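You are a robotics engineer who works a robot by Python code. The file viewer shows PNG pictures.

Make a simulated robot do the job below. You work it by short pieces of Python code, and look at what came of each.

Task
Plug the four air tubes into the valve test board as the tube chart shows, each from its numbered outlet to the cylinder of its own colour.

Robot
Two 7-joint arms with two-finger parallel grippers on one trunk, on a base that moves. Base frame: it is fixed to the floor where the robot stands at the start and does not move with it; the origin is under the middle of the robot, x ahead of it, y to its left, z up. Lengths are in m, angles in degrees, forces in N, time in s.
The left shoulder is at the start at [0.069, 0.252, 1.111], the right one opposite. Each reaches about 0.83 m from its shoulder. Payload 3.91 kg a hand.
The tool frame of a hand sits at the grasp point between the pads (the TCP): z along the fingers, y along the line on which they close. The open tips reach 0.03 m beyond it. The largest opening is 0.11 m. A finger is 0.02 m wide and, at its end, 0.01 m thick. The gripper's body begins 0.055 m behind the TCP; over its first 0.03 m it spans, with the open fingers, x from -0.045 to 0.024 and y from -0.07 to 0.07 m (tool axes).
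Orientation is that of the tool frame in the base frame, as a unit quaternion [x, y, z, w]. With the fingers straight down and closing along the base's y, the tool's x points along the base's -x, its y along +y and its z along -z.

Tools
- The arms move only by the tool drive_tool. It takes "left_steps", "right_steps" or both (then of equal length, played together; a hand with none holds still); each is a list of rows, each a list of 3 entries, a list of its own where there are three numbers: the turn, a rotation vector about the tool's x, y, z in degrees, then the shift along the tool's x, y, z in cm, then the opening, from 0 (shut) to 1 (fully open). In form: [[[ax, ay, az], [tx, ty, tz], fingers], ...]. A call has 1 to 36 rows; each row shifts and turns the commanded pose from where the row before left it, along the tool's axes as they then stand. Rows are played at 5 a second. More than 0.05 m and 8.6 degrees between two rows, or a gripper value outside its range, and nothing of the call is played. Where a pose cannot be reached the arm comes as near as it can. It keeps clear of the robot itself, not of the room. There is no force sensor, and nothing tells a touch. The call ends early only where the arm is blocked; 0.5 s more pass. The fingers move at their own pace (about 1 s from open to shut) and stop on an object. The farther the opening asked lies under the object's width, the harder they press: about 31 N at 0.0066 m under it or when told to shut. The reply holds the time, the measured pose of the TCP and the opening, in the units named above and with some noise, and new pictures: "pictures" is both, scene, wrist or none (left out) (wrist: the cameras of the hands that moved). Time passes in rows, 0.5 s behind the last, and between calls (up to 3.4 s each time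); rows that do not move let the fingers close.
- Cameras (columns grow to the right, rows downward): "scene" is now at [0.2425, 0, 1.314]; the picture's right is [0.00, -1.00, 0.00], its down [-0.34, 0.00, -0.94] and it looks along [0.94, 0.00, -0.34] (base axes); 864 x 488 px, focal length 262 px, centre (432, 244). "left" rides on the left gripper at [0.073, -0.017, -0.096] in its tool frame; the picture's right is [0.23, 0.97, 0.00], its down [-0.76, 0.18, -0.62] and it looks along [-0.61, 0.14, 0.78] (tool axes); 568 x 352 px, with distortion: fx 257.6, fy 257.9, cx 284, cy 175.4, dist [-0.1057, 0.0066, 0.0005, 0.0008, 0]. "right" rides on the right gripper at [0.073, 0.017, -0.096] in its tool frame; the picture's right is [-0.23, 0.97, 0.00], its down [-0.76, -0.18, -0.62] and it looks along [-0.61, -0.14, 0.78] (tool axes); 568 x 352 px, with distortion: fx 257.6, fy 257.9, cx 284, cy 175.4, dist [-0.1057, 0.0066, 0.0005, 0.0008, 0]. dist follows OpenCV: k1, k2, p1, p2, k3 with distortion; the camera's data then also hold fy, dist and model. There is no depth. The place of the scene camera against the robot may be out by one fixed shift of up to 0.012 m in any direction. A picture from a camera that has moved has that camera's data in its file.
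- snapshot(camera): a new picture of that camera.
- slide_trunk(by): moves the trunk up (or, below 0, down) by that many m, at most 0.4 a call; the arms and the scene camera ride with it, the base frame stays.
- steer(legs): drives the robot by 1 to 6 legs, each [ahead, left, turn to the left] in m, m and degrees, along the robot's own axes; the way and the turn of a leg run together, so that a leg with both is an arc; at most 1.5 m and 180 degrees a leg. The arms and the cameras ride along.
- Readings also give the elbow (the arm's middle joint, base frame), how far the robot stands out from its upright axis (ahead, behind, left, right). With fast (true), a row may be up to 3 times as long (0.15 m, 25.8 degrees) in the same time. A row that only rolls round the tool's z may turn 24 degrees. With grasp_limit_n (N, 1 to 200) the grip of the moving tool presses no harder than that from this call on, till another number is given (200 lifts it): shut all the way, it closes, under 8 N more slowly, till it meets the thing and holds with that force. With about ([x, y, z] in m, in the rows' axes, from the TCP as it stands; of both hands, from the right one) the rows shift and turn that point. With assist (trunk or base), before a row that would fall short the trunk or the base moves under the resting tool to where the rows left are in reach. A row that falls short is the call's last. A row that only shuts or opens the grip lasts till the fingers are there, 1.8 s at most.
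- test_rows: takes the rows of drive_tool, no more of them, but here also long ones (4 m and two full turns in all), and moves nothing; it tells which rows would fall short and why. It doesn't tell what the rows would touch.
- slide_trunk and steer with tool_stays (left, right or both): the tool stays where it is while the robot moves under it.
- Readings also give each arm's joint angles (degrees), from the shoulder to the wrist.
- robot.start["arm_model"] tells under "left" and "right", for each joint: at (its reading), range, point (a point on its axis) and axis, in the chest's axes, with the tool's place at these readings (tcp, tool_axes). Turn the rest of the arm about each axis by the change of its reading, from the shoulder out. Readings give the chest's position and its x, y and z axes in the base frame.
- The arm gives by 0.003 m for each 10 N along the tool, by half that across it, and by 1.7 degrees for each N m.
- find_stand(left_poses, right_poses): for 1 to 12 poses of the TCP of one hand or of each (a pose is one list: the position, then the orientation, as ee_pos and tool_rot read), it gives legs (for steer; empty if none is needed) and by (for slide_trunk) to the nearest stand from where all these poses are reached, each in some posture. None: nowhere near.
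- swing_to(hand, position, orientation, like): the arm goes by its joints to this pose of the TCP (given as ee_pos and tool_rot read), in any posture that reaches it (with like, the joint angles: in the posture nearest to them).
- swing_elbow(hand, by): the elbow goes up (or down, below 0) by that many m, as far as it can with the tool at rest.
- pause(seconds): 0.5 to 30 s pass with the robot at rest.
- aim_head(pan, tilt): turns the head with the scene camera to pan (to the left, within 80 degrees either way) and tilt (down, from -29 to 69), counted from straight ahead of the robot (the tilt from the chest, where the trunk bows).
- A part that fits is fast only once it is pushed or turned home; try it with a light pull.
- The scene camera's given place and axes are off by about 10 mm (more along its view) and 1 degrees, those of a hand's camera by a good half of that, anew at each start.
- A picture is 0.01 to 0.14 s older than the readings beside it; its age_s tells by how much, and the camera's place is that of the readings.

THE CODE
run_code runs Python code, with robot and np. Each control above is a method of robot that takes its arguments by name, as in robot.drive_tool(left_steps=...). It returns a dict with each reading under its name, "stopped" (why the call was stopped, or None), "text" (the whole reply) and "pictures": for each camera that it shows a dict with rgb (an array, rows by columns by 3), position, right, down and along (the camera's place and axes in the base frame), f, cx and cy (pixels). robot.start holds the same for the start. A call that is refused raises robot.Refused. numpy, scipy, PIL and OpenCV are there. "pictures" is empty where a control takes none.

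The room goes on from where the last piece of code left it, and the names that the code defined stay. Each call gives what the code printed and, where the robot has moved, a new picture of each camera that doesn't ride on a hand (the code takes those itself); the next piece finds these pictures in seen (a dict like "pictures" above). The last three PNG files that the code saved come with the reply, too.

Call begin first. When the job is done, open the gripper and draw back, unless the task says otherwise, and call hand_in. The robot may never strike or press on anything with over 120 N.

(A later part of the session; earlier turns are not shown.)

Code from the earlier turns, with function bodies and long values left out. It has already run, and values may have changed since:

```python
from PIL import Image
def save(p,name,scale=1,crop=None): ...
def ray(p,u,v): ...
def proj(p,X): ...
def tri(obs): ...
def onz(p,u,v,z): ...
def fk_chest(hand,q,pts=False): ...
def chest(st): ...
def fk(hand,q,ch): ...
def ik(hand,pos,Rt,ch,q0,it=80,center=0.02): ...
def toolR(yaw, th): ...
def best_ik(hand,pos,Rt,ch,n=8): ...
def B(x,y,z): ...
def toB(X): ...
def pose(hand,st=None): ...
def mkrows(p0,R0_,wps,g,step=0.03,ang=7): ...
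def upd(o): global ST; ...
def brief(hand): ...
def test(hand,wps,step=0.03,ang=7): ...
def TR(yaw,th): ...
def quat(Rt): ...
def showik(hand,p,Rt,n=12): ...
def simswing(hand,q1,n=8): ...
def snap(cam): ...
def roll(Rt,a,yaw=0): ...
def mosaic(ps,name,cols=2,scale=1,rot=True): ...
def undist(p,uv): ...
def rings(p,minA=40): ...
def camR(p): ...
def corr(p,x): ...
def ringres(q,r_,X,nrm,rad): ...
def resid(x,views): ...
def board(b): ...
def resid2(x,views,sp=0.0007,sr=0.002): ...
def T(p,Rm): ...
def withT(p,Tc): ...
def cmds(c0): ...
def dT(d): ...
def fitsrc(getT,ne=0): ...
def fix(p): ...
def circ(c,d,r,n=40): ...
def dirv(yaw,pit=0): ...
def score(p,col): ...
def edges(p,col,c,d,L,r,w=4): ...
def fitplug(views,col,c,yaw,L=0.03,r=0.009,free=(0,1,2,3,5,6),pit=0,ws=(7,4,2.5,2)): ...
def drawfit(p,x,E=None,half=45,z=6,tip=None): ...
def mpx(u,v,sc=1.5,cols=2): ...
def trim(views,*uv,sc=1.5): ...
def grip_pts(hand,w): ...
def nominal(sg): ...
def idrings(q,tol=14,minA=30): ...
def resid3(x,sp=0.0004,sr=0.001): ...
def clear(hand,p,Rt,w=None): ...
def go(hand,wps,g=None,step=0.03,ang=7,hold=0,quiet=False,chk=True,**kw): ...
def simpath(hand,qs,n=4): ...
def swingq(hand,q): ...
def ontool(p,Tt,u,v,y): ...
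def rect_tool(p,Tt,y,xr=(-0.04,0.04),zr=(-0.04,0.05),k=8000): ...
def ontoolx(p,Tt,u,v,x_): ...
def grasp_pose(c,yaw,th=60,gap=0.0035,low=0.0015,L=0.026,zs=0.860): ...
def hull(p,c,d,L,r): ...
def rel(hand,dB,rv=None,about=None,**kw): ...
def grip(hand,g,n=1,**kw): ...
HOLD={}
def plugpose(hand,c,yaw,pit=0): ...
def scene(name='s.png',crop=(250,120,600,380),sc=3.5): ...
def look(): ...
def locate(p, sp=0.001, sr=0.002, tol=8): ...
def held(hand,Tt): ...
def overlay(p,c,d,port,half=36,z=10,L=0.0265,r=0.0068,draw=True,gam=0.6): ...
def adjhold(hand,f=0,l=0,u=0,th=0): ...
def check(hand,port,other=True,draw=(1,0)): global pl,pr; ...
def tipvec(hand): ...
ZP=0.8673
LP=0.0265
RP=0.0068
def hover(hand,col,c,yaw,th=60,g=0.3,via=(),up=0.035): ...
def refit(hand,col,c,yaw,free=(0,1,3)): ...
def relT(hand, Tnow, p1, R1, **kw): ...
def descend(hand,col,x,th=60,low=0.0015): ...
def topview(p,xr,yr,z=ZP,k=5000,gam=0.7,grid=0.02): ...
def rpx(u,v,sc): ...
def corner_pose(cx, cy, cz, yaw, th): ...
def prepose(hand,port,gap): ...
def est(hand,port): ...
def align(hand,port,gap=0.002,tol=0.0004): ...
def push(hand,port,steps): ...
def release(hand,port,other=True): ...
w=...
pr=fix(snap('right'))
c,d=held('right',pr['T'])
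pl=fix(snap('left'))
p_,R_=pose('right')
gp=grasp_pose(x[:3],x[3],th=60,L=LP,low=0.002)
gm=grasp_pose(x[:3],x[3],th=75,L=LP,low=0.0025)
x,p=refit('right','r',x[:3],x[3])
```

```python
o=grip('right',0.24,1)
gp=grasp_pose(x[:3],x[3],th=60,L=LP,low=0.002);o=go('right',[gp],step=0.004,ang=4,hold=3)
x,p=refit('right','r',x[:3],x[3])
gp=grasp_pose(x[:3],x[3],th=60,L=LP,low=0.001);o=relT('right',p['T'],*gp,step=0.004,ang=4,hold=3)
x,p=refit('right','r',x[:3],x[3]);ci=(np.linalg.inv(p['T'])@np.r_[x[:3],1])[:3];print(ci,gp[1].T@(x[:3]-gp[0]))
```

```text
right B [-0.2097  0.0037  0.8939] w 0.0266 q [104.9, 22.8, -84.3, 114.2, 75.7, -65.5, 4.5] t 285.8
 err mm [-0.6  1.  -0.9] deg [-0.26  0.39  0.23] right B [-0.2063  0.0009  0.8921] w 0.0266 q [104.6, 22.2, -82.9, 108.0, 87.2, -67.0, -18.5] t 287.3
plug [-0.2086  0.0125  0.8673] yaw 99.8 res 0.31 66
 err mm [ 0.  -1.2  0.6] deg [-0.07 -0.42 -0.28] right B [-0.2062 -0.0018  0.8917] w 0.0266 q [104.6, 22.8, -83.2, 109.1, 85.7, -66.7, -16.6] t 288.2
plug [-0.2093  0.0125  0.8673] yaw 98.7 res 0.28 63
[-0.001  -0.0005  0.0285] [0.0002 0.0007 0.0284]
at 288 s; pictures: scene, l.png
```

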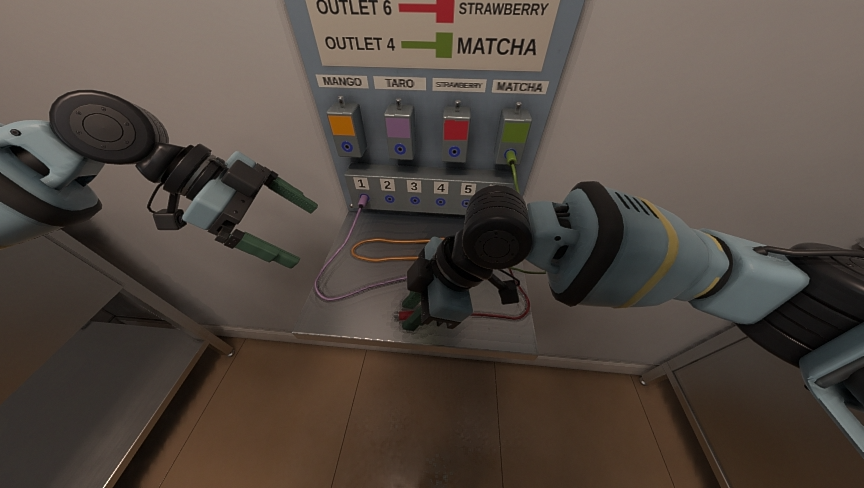

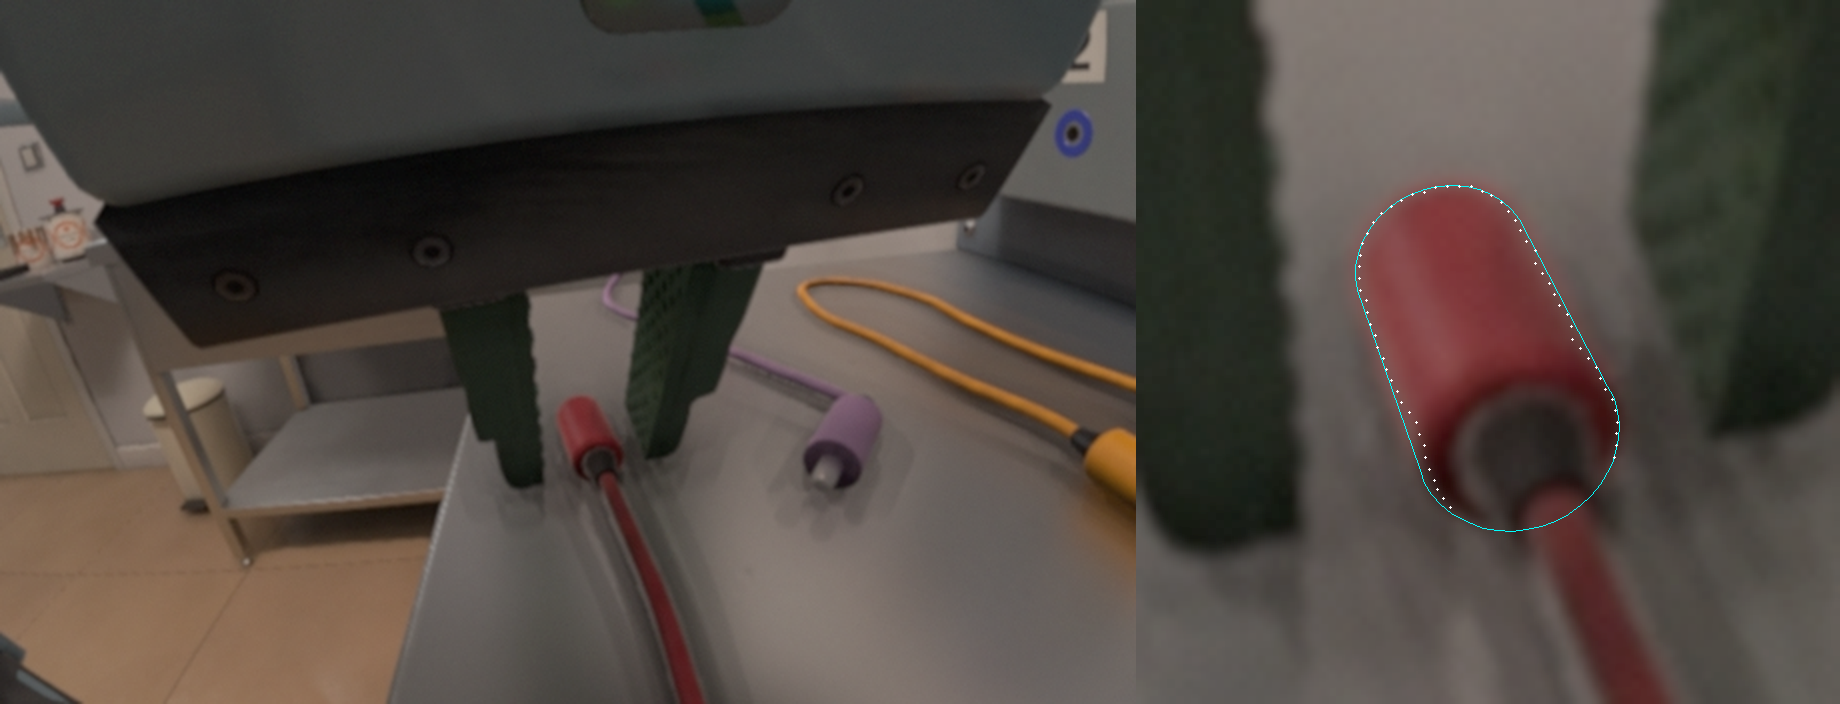

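```python
ci[1]=0.0002;HOLD['right']=dict(c=ci,th=60);adjhold('right',f=0.0005,u=-0.0005)
o=grip('right',0,2)
o=rel('right',[0,0,0.03],step=0.01,hold=1)
w=[plugpose('right',B(-0.23,-0.06,0.96),85),plugpose('right',B(-0.22,-0.19,1.01),62)]
o=go('right',w,step=0.012,ang=5,hold=2)
pr=fix(snap('right'));c,d=held('right',pr['T']);Image.fromarray(overlay(pr,c,d,None,z=7)).save('z.png');_=scene(sc=3)
```

```text
right B [-0.2062 -0.0013  0.8917] w 0.0126 q [104.6, 22.7, -83.2, 109.1, 85.7, -66.7, -16.6] t 289.0
 err mm [-0.1 -0.8 -0.5] deg [-0.1   0.06  0.03] right B [-0.2063 -0.0021  0.9212] w 0.0126 q [107.6, 22.5, -81.7, 109.6, 88.9, -68.4, -15.5] t 290.2
 err mm [ 0.6 -0.5 -0.8] deg [ 0.15 -0.15  0.22] right B [-0.2266 -0.2044  1.0339] w 0.0124 q [116.2, 60.0, -68.6, 135.5, 95.6, -75.0, 14.1] t 295.0
at 295 s; pictures: scene, z.png, s.png
```

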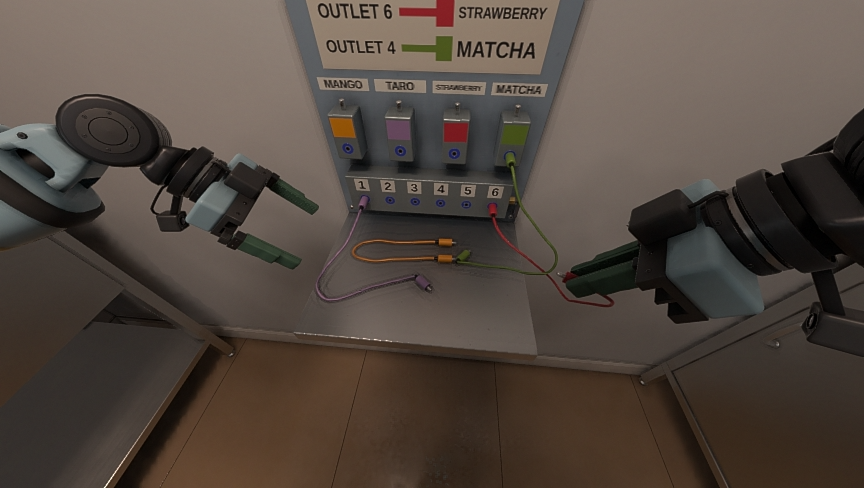

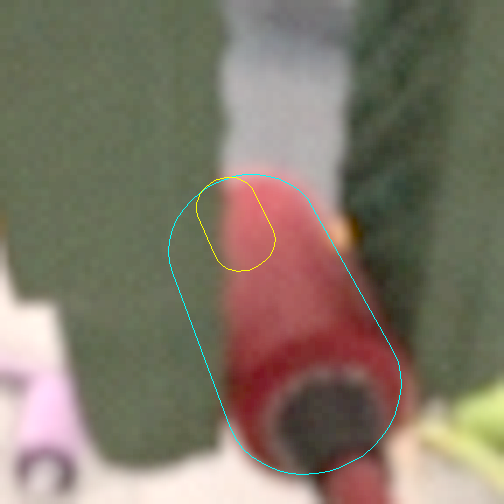

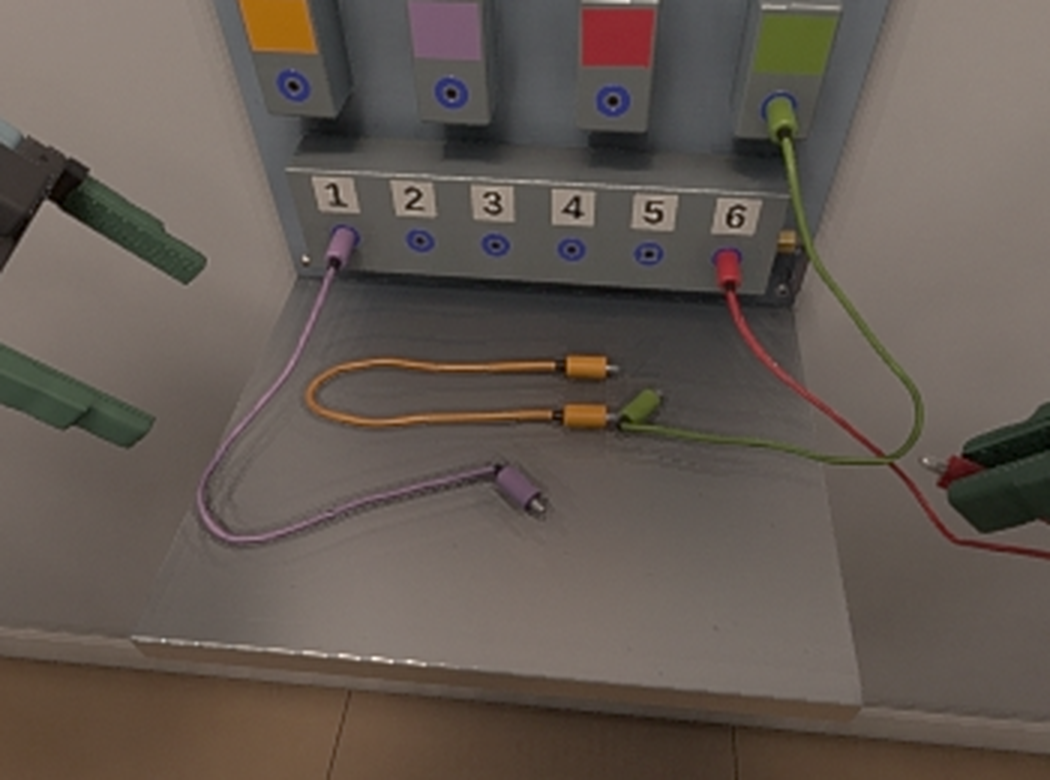

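```python
o=grip('left',0.27,1)
x,p=hover('left','p',B(-0.146,-0.004,ZP),-128,th=68,g=0.27,via=[(B(-0.14,0.12,1.04),TR(-95,62))],up=0.03)
```

```text
left B [-0.1327  0.1985  0.9802] w 0.0302 q [101.2, 66.4, -66.2, 110.3, 111.0, -68.0, -40.2] t 295.9
clear (42, 31) (42, 1)
 err mm [ 2.2  0.7 -0.8] deg [-0.16 -0.21 -0.12] left B [-0.1371  0.0051  0.9223] w 0.0302 q [107.9, 26.0, -77.1, 93.0, 99.8, -87.7, -61.4] t 298.8
plug [-0.1426 -0.007   0.8673] yaw -132.4 res 0.37 70
at 299 s; pictures: scene, l.png
```

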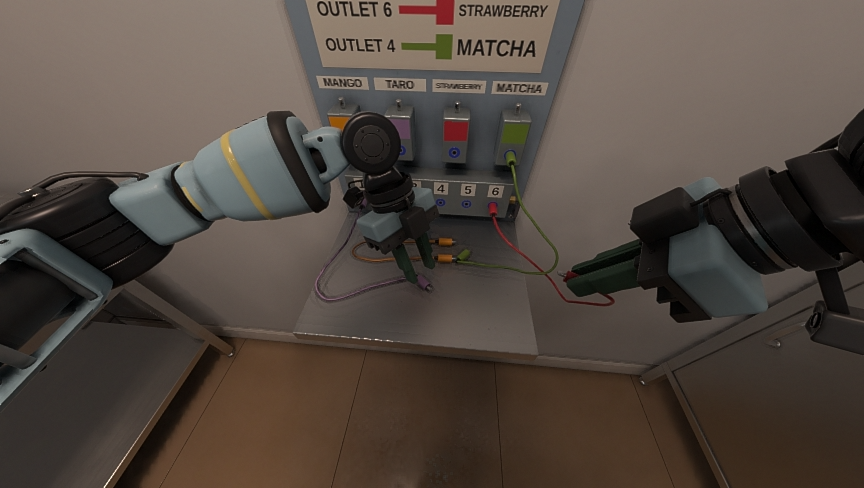

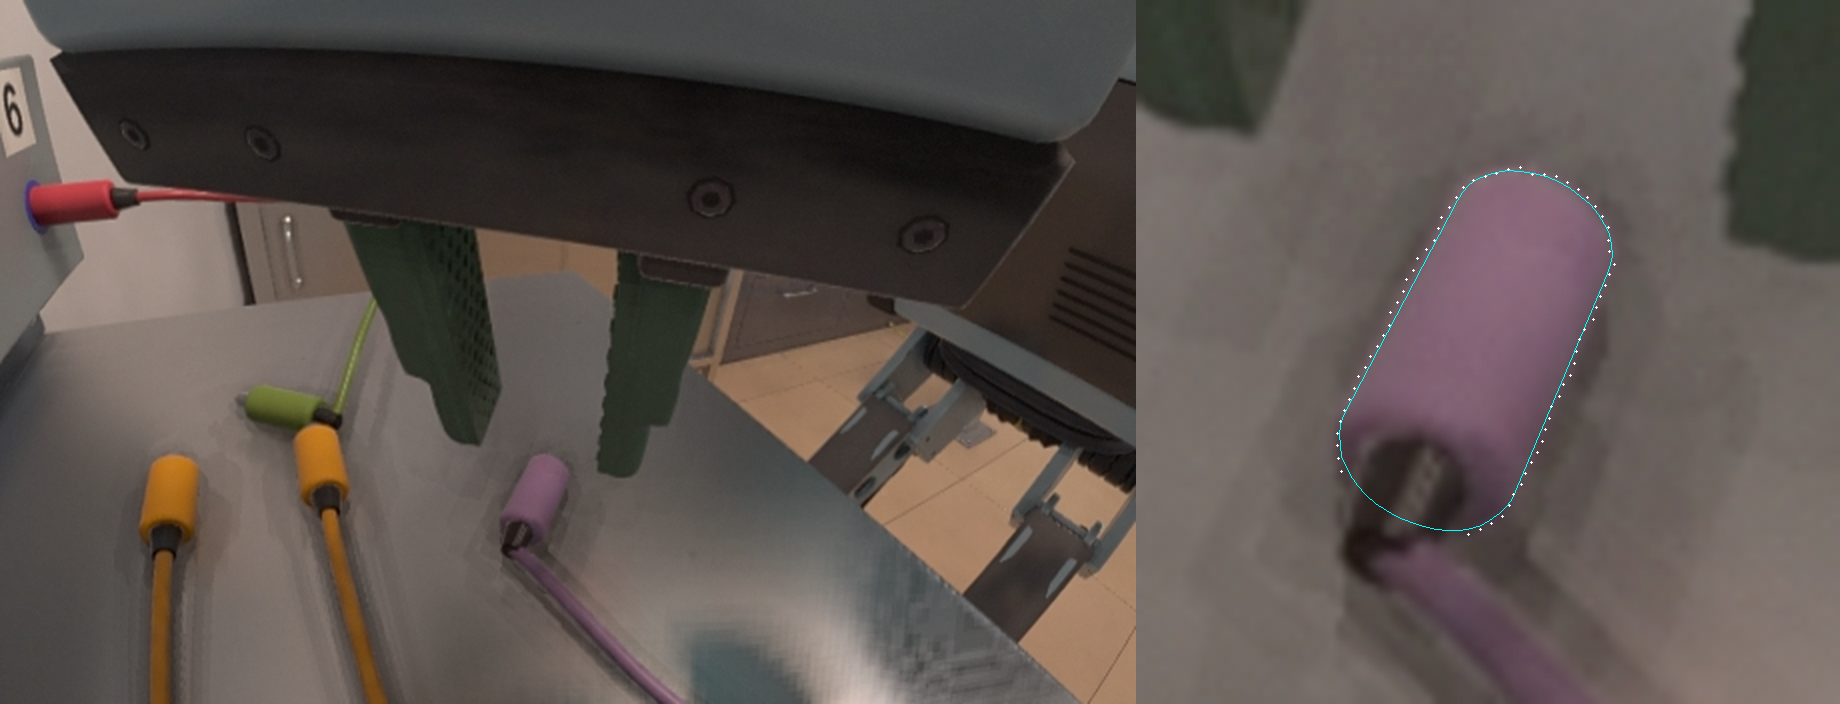

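```python
x=descend('left','p',x,th=68);o=grip('left',0,2);zg=pose('left')[0][2]
o=rel('left',[0,0,0.02],step=0.01)
w=[plugpose('left',B(-0.175,0.0,0.89),-80),plugpose('left',B(-0.195,0.02,0.885),-15)]
o=go('left',w,step=0.008,ang=6,hold=1)
o=rel('left',[0,0,zg+0.0003-pose('left')[0][2]],step=0.005,hold=1)
o=grip('left',0.22,3);o=upd(robot.pause(seconds=2))
x,p=refit('left','p',B(-0.195,0.02,ZP),-15);_=scene(sc=3)
```

```text
err mm [-0.5  0.9  1.4] deg [ 0.12 -0.03 -0.15] left B [-0.1358  0.0019  0.8985] w 0.0302 q [106.7, 24.4, -79.4, 90.5, 99.1, -87.0, -67.0] t 299.9
plug [-0.1427 -0.0054  0.8673] yaw -132.1 res 0.3 74
 err mm [-0.4  0.4 -0.9] deg [0.17 0.09 0.2 ] left B [-0.1362  0.0031  0.8918] w 0.0302 q [106.0, 24.8, -79.6, 90.7, 98.5, -86.4, -66.8] t 300.8
plug [-0.1423 -0.0051  0.8673] yaw -131.8 res 0.23 73
in tool [-0.0002  0.0006  0.0261] wanted [0.0001 0.0001 0.0277]
left B [-0.1362  0.0031  0.8918] w 0.0126 q [106.0, 24.8, -79.6, 90.7, 98.5, -86.4, -66.8] t 301.6
 err mm [ 0.1 -1.8  1. ] deg [0. 0. 0.] left B [-0.1361  0.0013  0.9128] w 0.0126 q [107.7, 24.6, -78.2, 90.9, 99.9, -88.4, -65.8] t 302.7
 err mm [ 0.5  1.  -0.7] deg [-0.36  0.06 -0.02] left B [-0.2042  0.0232  0.9084] w 0.0126 q [105.1, 29.8, -81.4, 129.4, 59.8, -95.5, 80.8] t 307.1
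 err mm [ 0.7 -0.2 -0.4] deg [ 0.04  0.   -0.22] left B [-0.2035  0.0229  0.8917] w 0.0126 q [104.2, 30.2, -83.7, 128.9, 57.6, -93.5, 80.8] t 308.3
left B [-0.2036  0.0232  0.8916] w 0.0236 q [104.2, 30.2, -83.7, 129.0, 57.5, -93.5, 80.7] t 309.5
plug [-0.1967  0.0172  0.8673] yaw -8.6 res 0.45 40
at 312 s; pictures: scene, l.png, s.png
```

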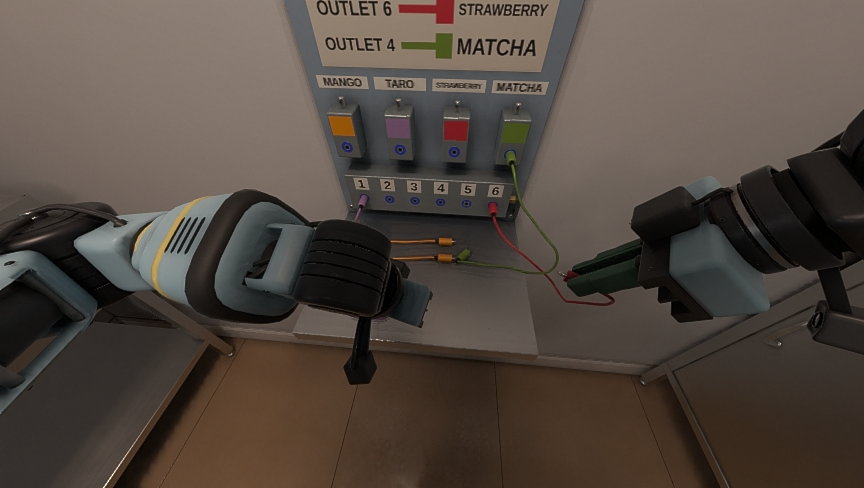

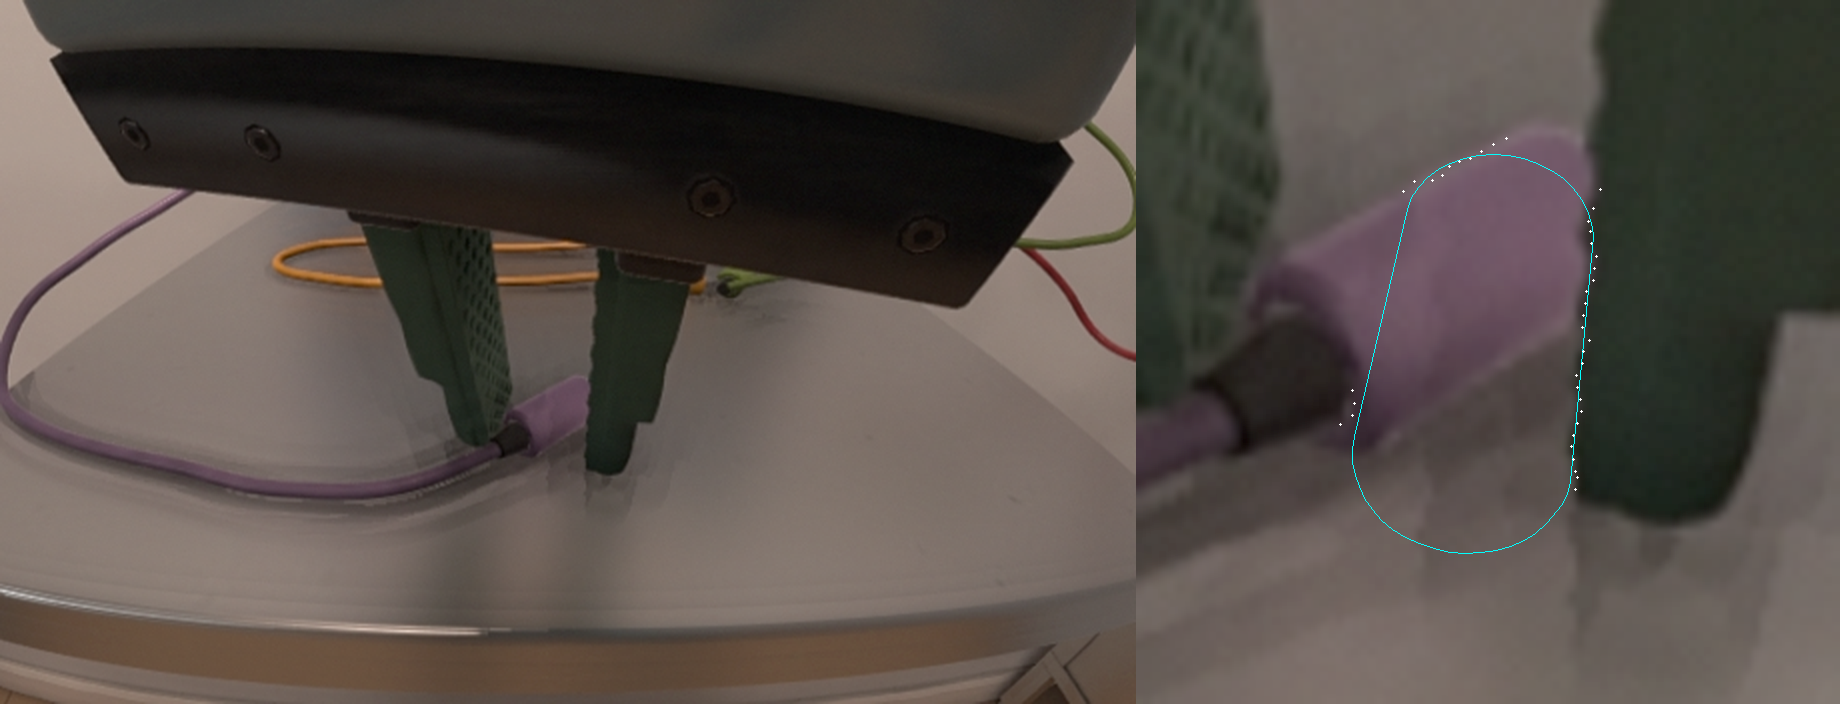

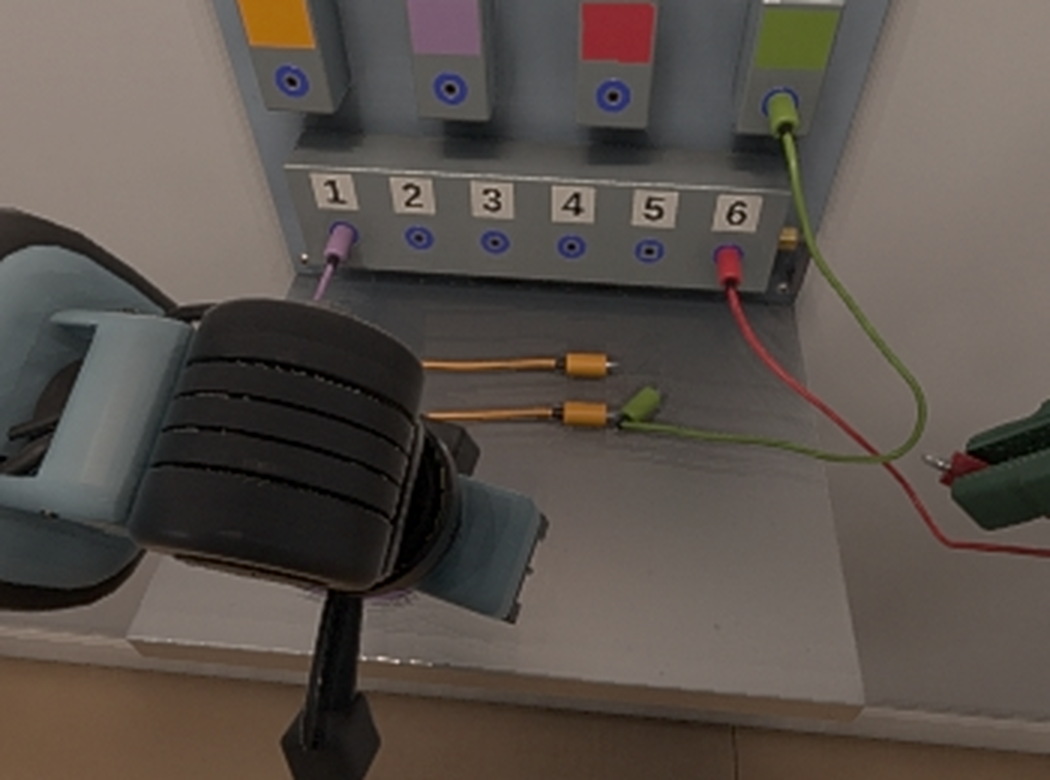

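```python
o=grip('left',0.3,2);o=grip('left',0.42,2)
o=rel('left',[0,0,0.05],step=0.01,hold=2);o=upd(robot.pause(seconds=2))
o=go('left',[(B(-0.14,0.05,0.99),TR(-45,80))],g=0.8,hold=3)
pl=fix(snap('left'));mosaic([pl],'l.png',1,2)
Image.fromarray(topview(pl,(-0.26,0.0),(-0.14,0.16),k=3500)).save('z.png')
```

```text
left B [-0.2036  0.0232  0.8915] w 0.0328 q [104.2, 30.2, -83.7, 128.9, 57.5, -93.5, 80.7] t 312.3
left B [-0.2036  0.0232  0.8915] w 0.046 q [104.2, 30.2, -83.7, 128.9, 57.5, -93.5, 80.7] t 313.1
 err mm [-0.4 -0.1  1.1] deg [ 0.02  0.   -0.11] left B [-0.204   0.0231  0.9426] w 0.046 q [108.6, 29.5, -78.2, 129.5, 65.2, -97.6, 80.6] t 314.8
 err mm [-0.  -1.1  1.4] deg [-0.29 -0.04  0.43] left B [-0.14    0.0489  0.9914] w 0.0877 q [115.5, 31.7, -73.4, 109.6, 86.5, -96.2, 32.7] t 318.7
at 319 s; pictures: scene, l.png, z.png
```

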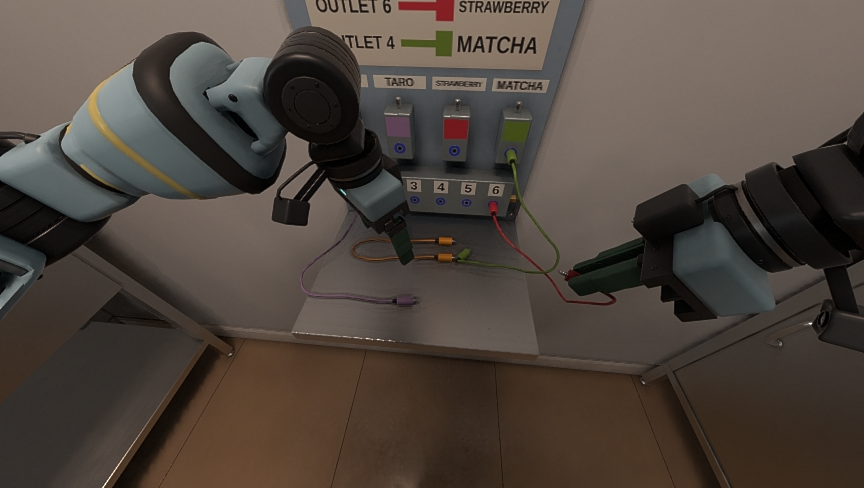

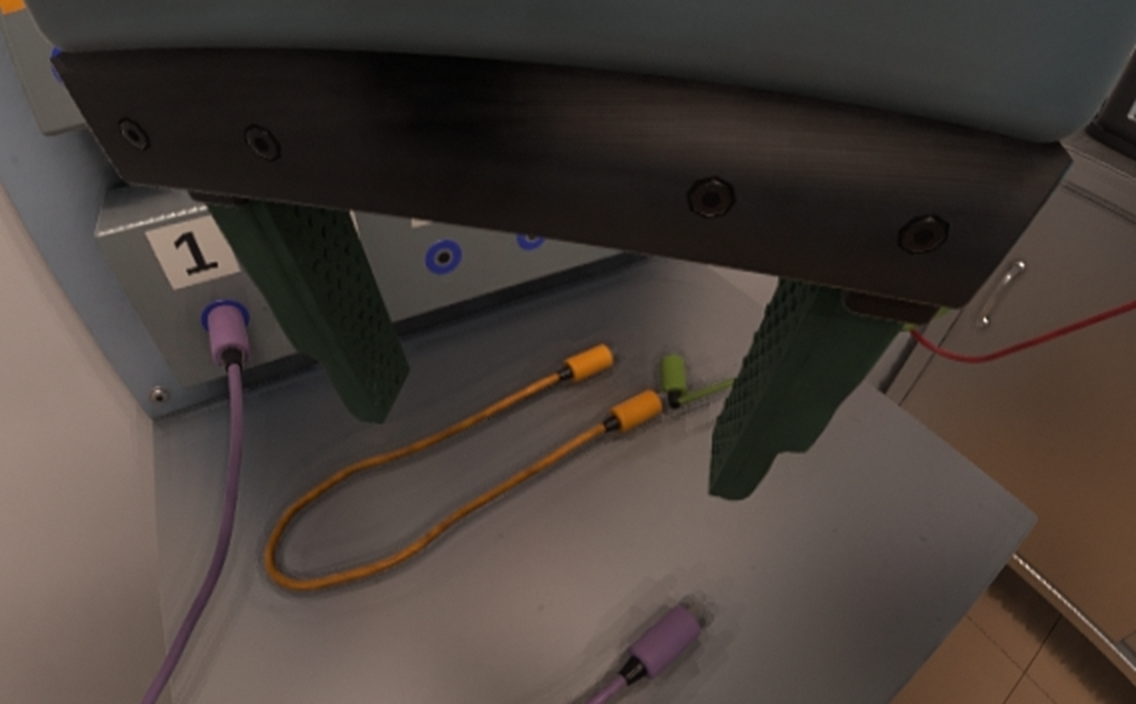

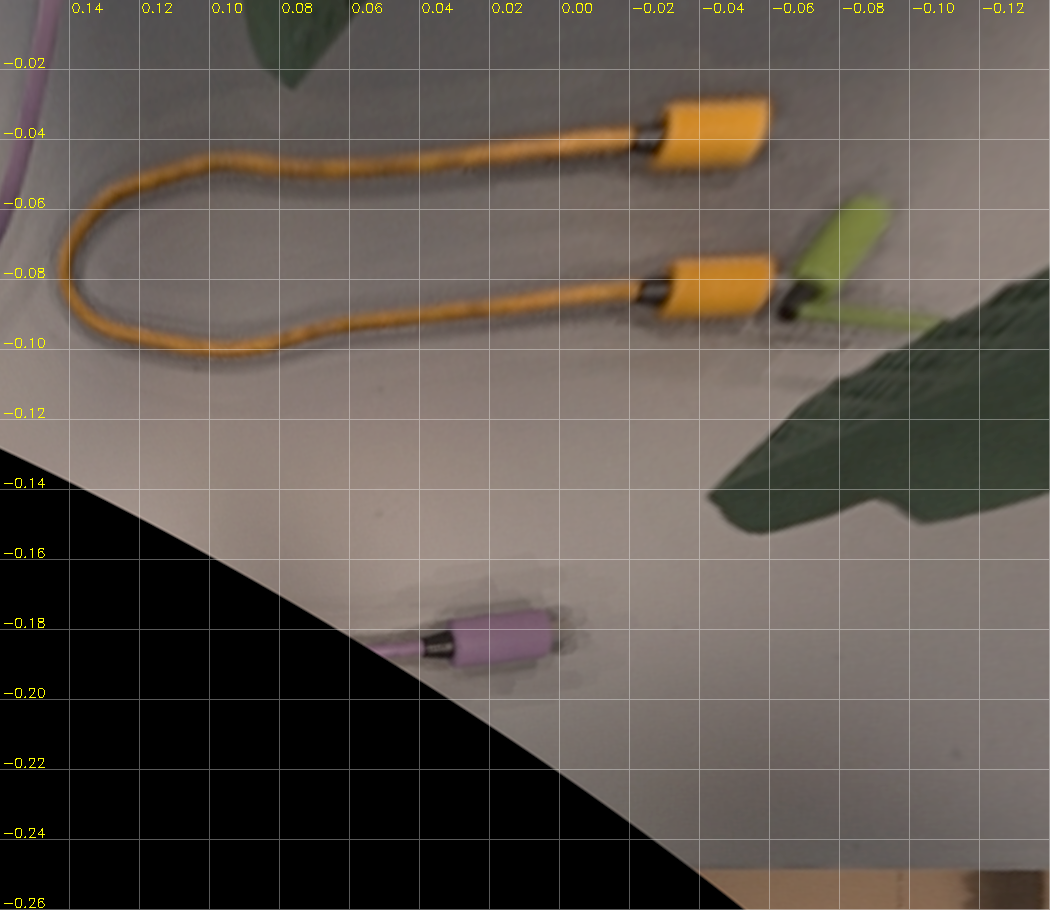

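```python
x,p=hover('left','o',B(-0.0825,-0.043,ZP),-86.5,th=60,g=0.24,via=[(B(-0.10,0.0,1.0),TR(-80,65))],up=0.03)
```

```text
clear (13, 31) (13, 1)
 err mm [ 0.2  0.1 -2.3] deg [ 0.08 -0.19 -0.15] left B [-0.0831 -0.029   0.9202] w 0.0264 q [100.9, 24.9, -69.6, 92.0, 85.7, -75.2, -24.1] t 325.2
plug [-0.0828 -0.0412  0.8673] yaw -87.2 res 0.33 65
at 325 s; pictures: scene, l.png
```

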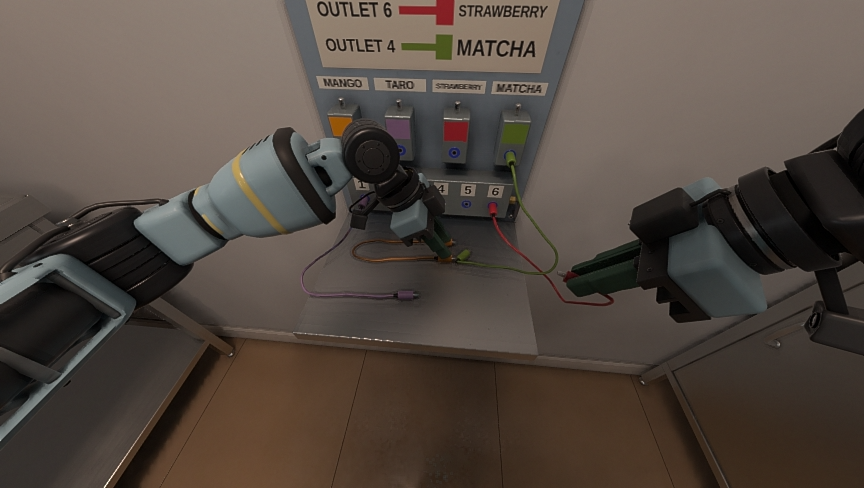

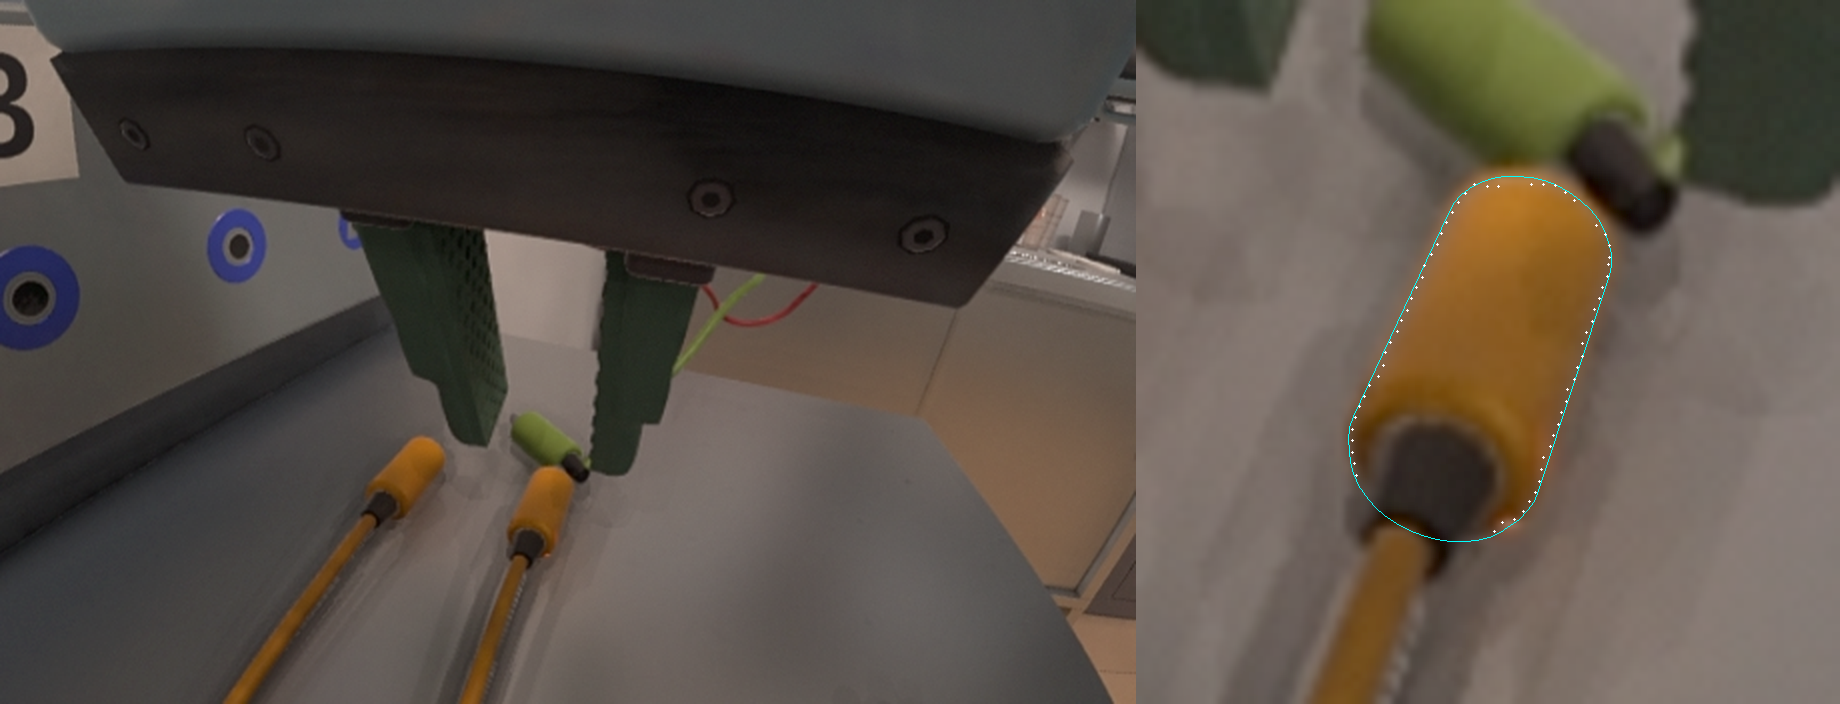

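```python
x=descend('left','o',x);o=grip('left',0,2)
o=rel('left',[-0.003,0.003,0.025],step=0.008)
w=[plugpose('left',B(-0.12,-0.04,0.905),-50),plugpose('left',B(-0.14,0.0,0.97),-30)]
o=go('left',w,step=0.008,ang=4,hold=2);o=upd(robot.pause(seconds=1));pr=look()
```

```text
err mm [-0.9  2.2  0.5] deg [ 0.15  0.05 -0.18] left B [-0.0844 -0.0252  0.897 ] w 0.0264 q [99.5, 25.4, -71.4, 91.7, 85.2, -72.9, -25.8] t 330.1
plug [-0.0833 -0.0414  0.8673] yaw -88.2 res 0.28 59
 err mm [ 2.2 -1.   0.1] deg [ 0.14 -0.04  0.16] left B [-0.0824 -0.028   0.8926] w 0.0264 q [99.1, 25.0, -71.5, 91.0, 85.2, -72.8, -27.0] t 332.1
plug [-0.0817 -0.0426  0.8673] yaw -88.2 res 0.25 51
in tool [ 0.0002 -0.0001  0.029 ] wanted [-0.0005  0.0015  0.0294]
left B [-0.0822 -0.0278  0.8928] w 0.0123 q [99.1, 25.0, -71.5, 91.0, 85.2, -72.8, -27.0] t 334.0
 err mm [-1.3  0.5 -0.7] deg [0. 0. 0.] left B [-0.0865 -0.0243  0.9171] w 0.0123 q [100.9, 25.6, -70.1, 92.8, 86.6, -75.0, -25.2] t 335.5
 err mm [ 0.2  0.8 -0.3] deg [-0.12  0.21  0.01] left B [-0.1524  0.0077  0.9949] w 0.0123 q [107.8, 29.4, -68.4, 123.0, 64.3, -93.2, 57.3] t 340.1
at 341 s; pictures: scene, l.png, r.png, s.png
```

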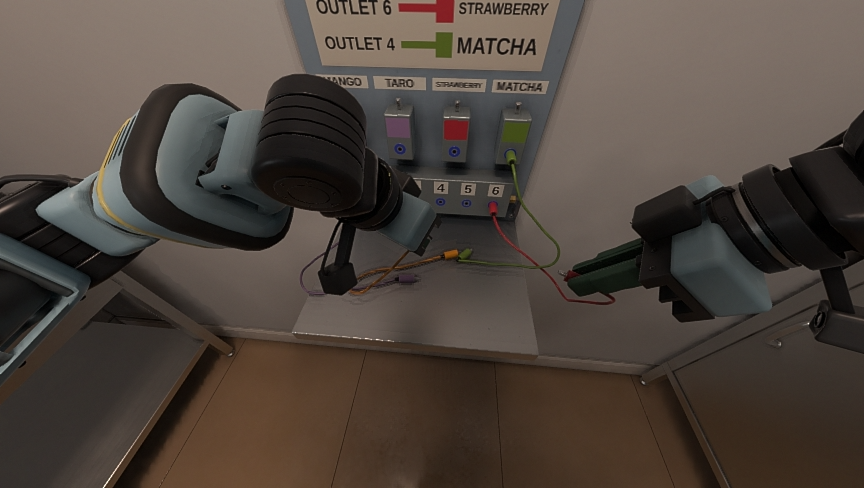

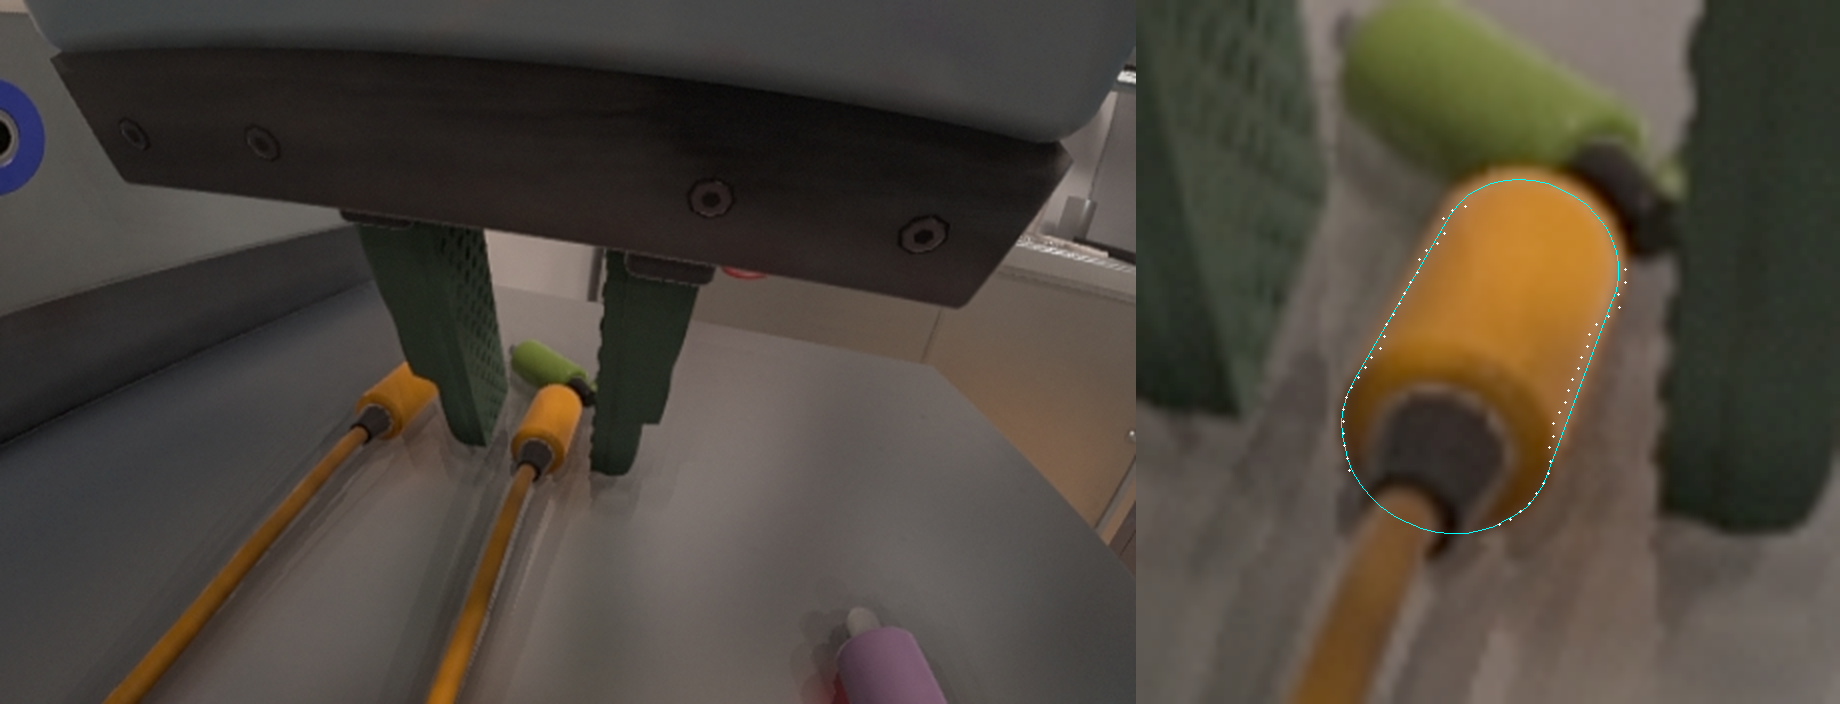

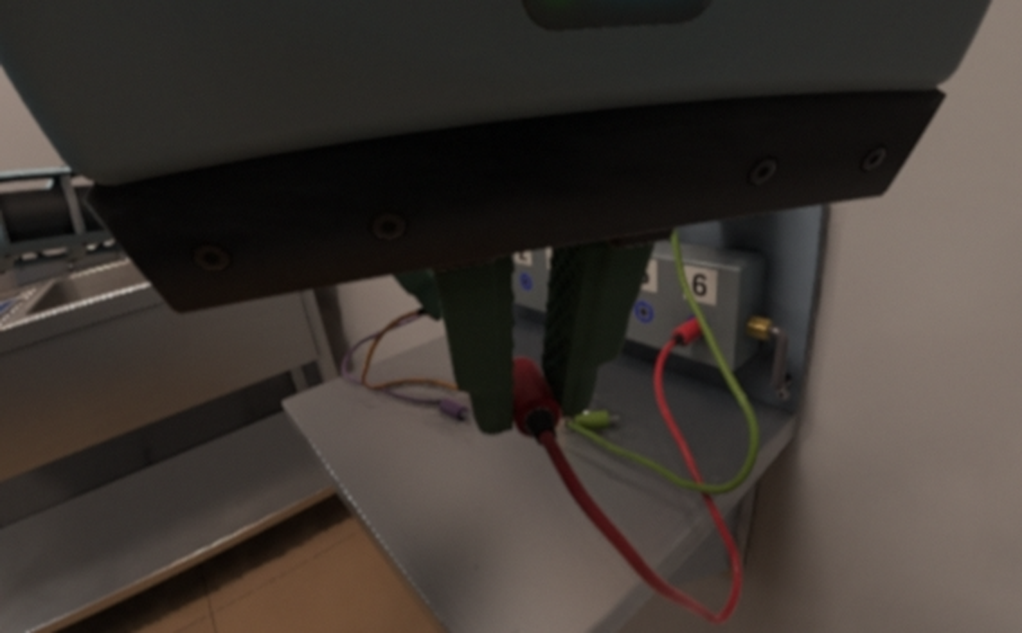

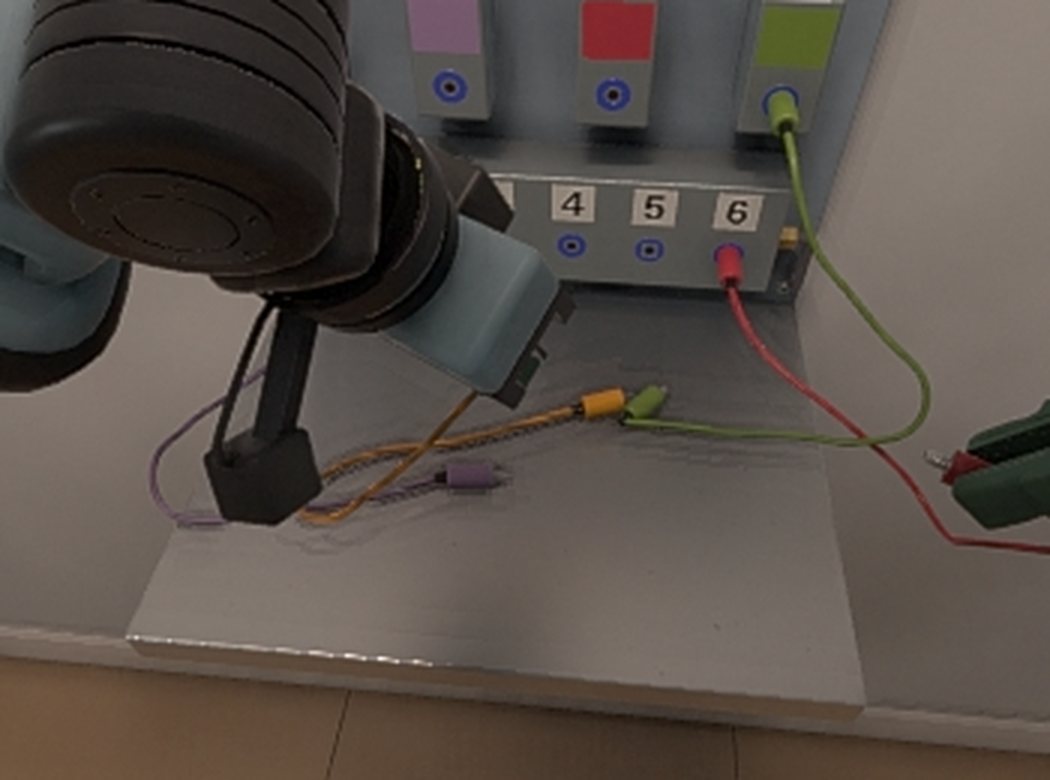

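```python
w=[plugpose('left',B(-0.12,0.06,1.03),-15),plugpose('left',B(-0.07,0.125,1.04),0),prepose('left','c1',0.014)]
o=go('left',w,step=0.008,ang=4,hold=3);o=upd(robot.pause(seconds=1))
_=scene(sc=3);e,vs=check('left','c1',other=False);mosaic(vs,'l.png',1,1.8)
```

```text
err mm [-1.3 -3.4 -0.2] deg [-0.08 -0.   -0.44] left B [-0.0521  0.1312  1.0657] w 0.0123 q [118.7, 38.0, -67.5, 106.4, 67.8, -98.6, 62.1] t 347.1
left rings ['o4', 'o3', 'o2', 'c3', 'c2'] shift mm [0.9 0.8 0.4] rot [ 0.09  0.09 -0.01] rms 0.21
tip-port mm [-14.1   -2.46   0.55] yaw -0.4 pitch -0.06
at 349 s; pictures: scene, s.png, z.png, l.png
```

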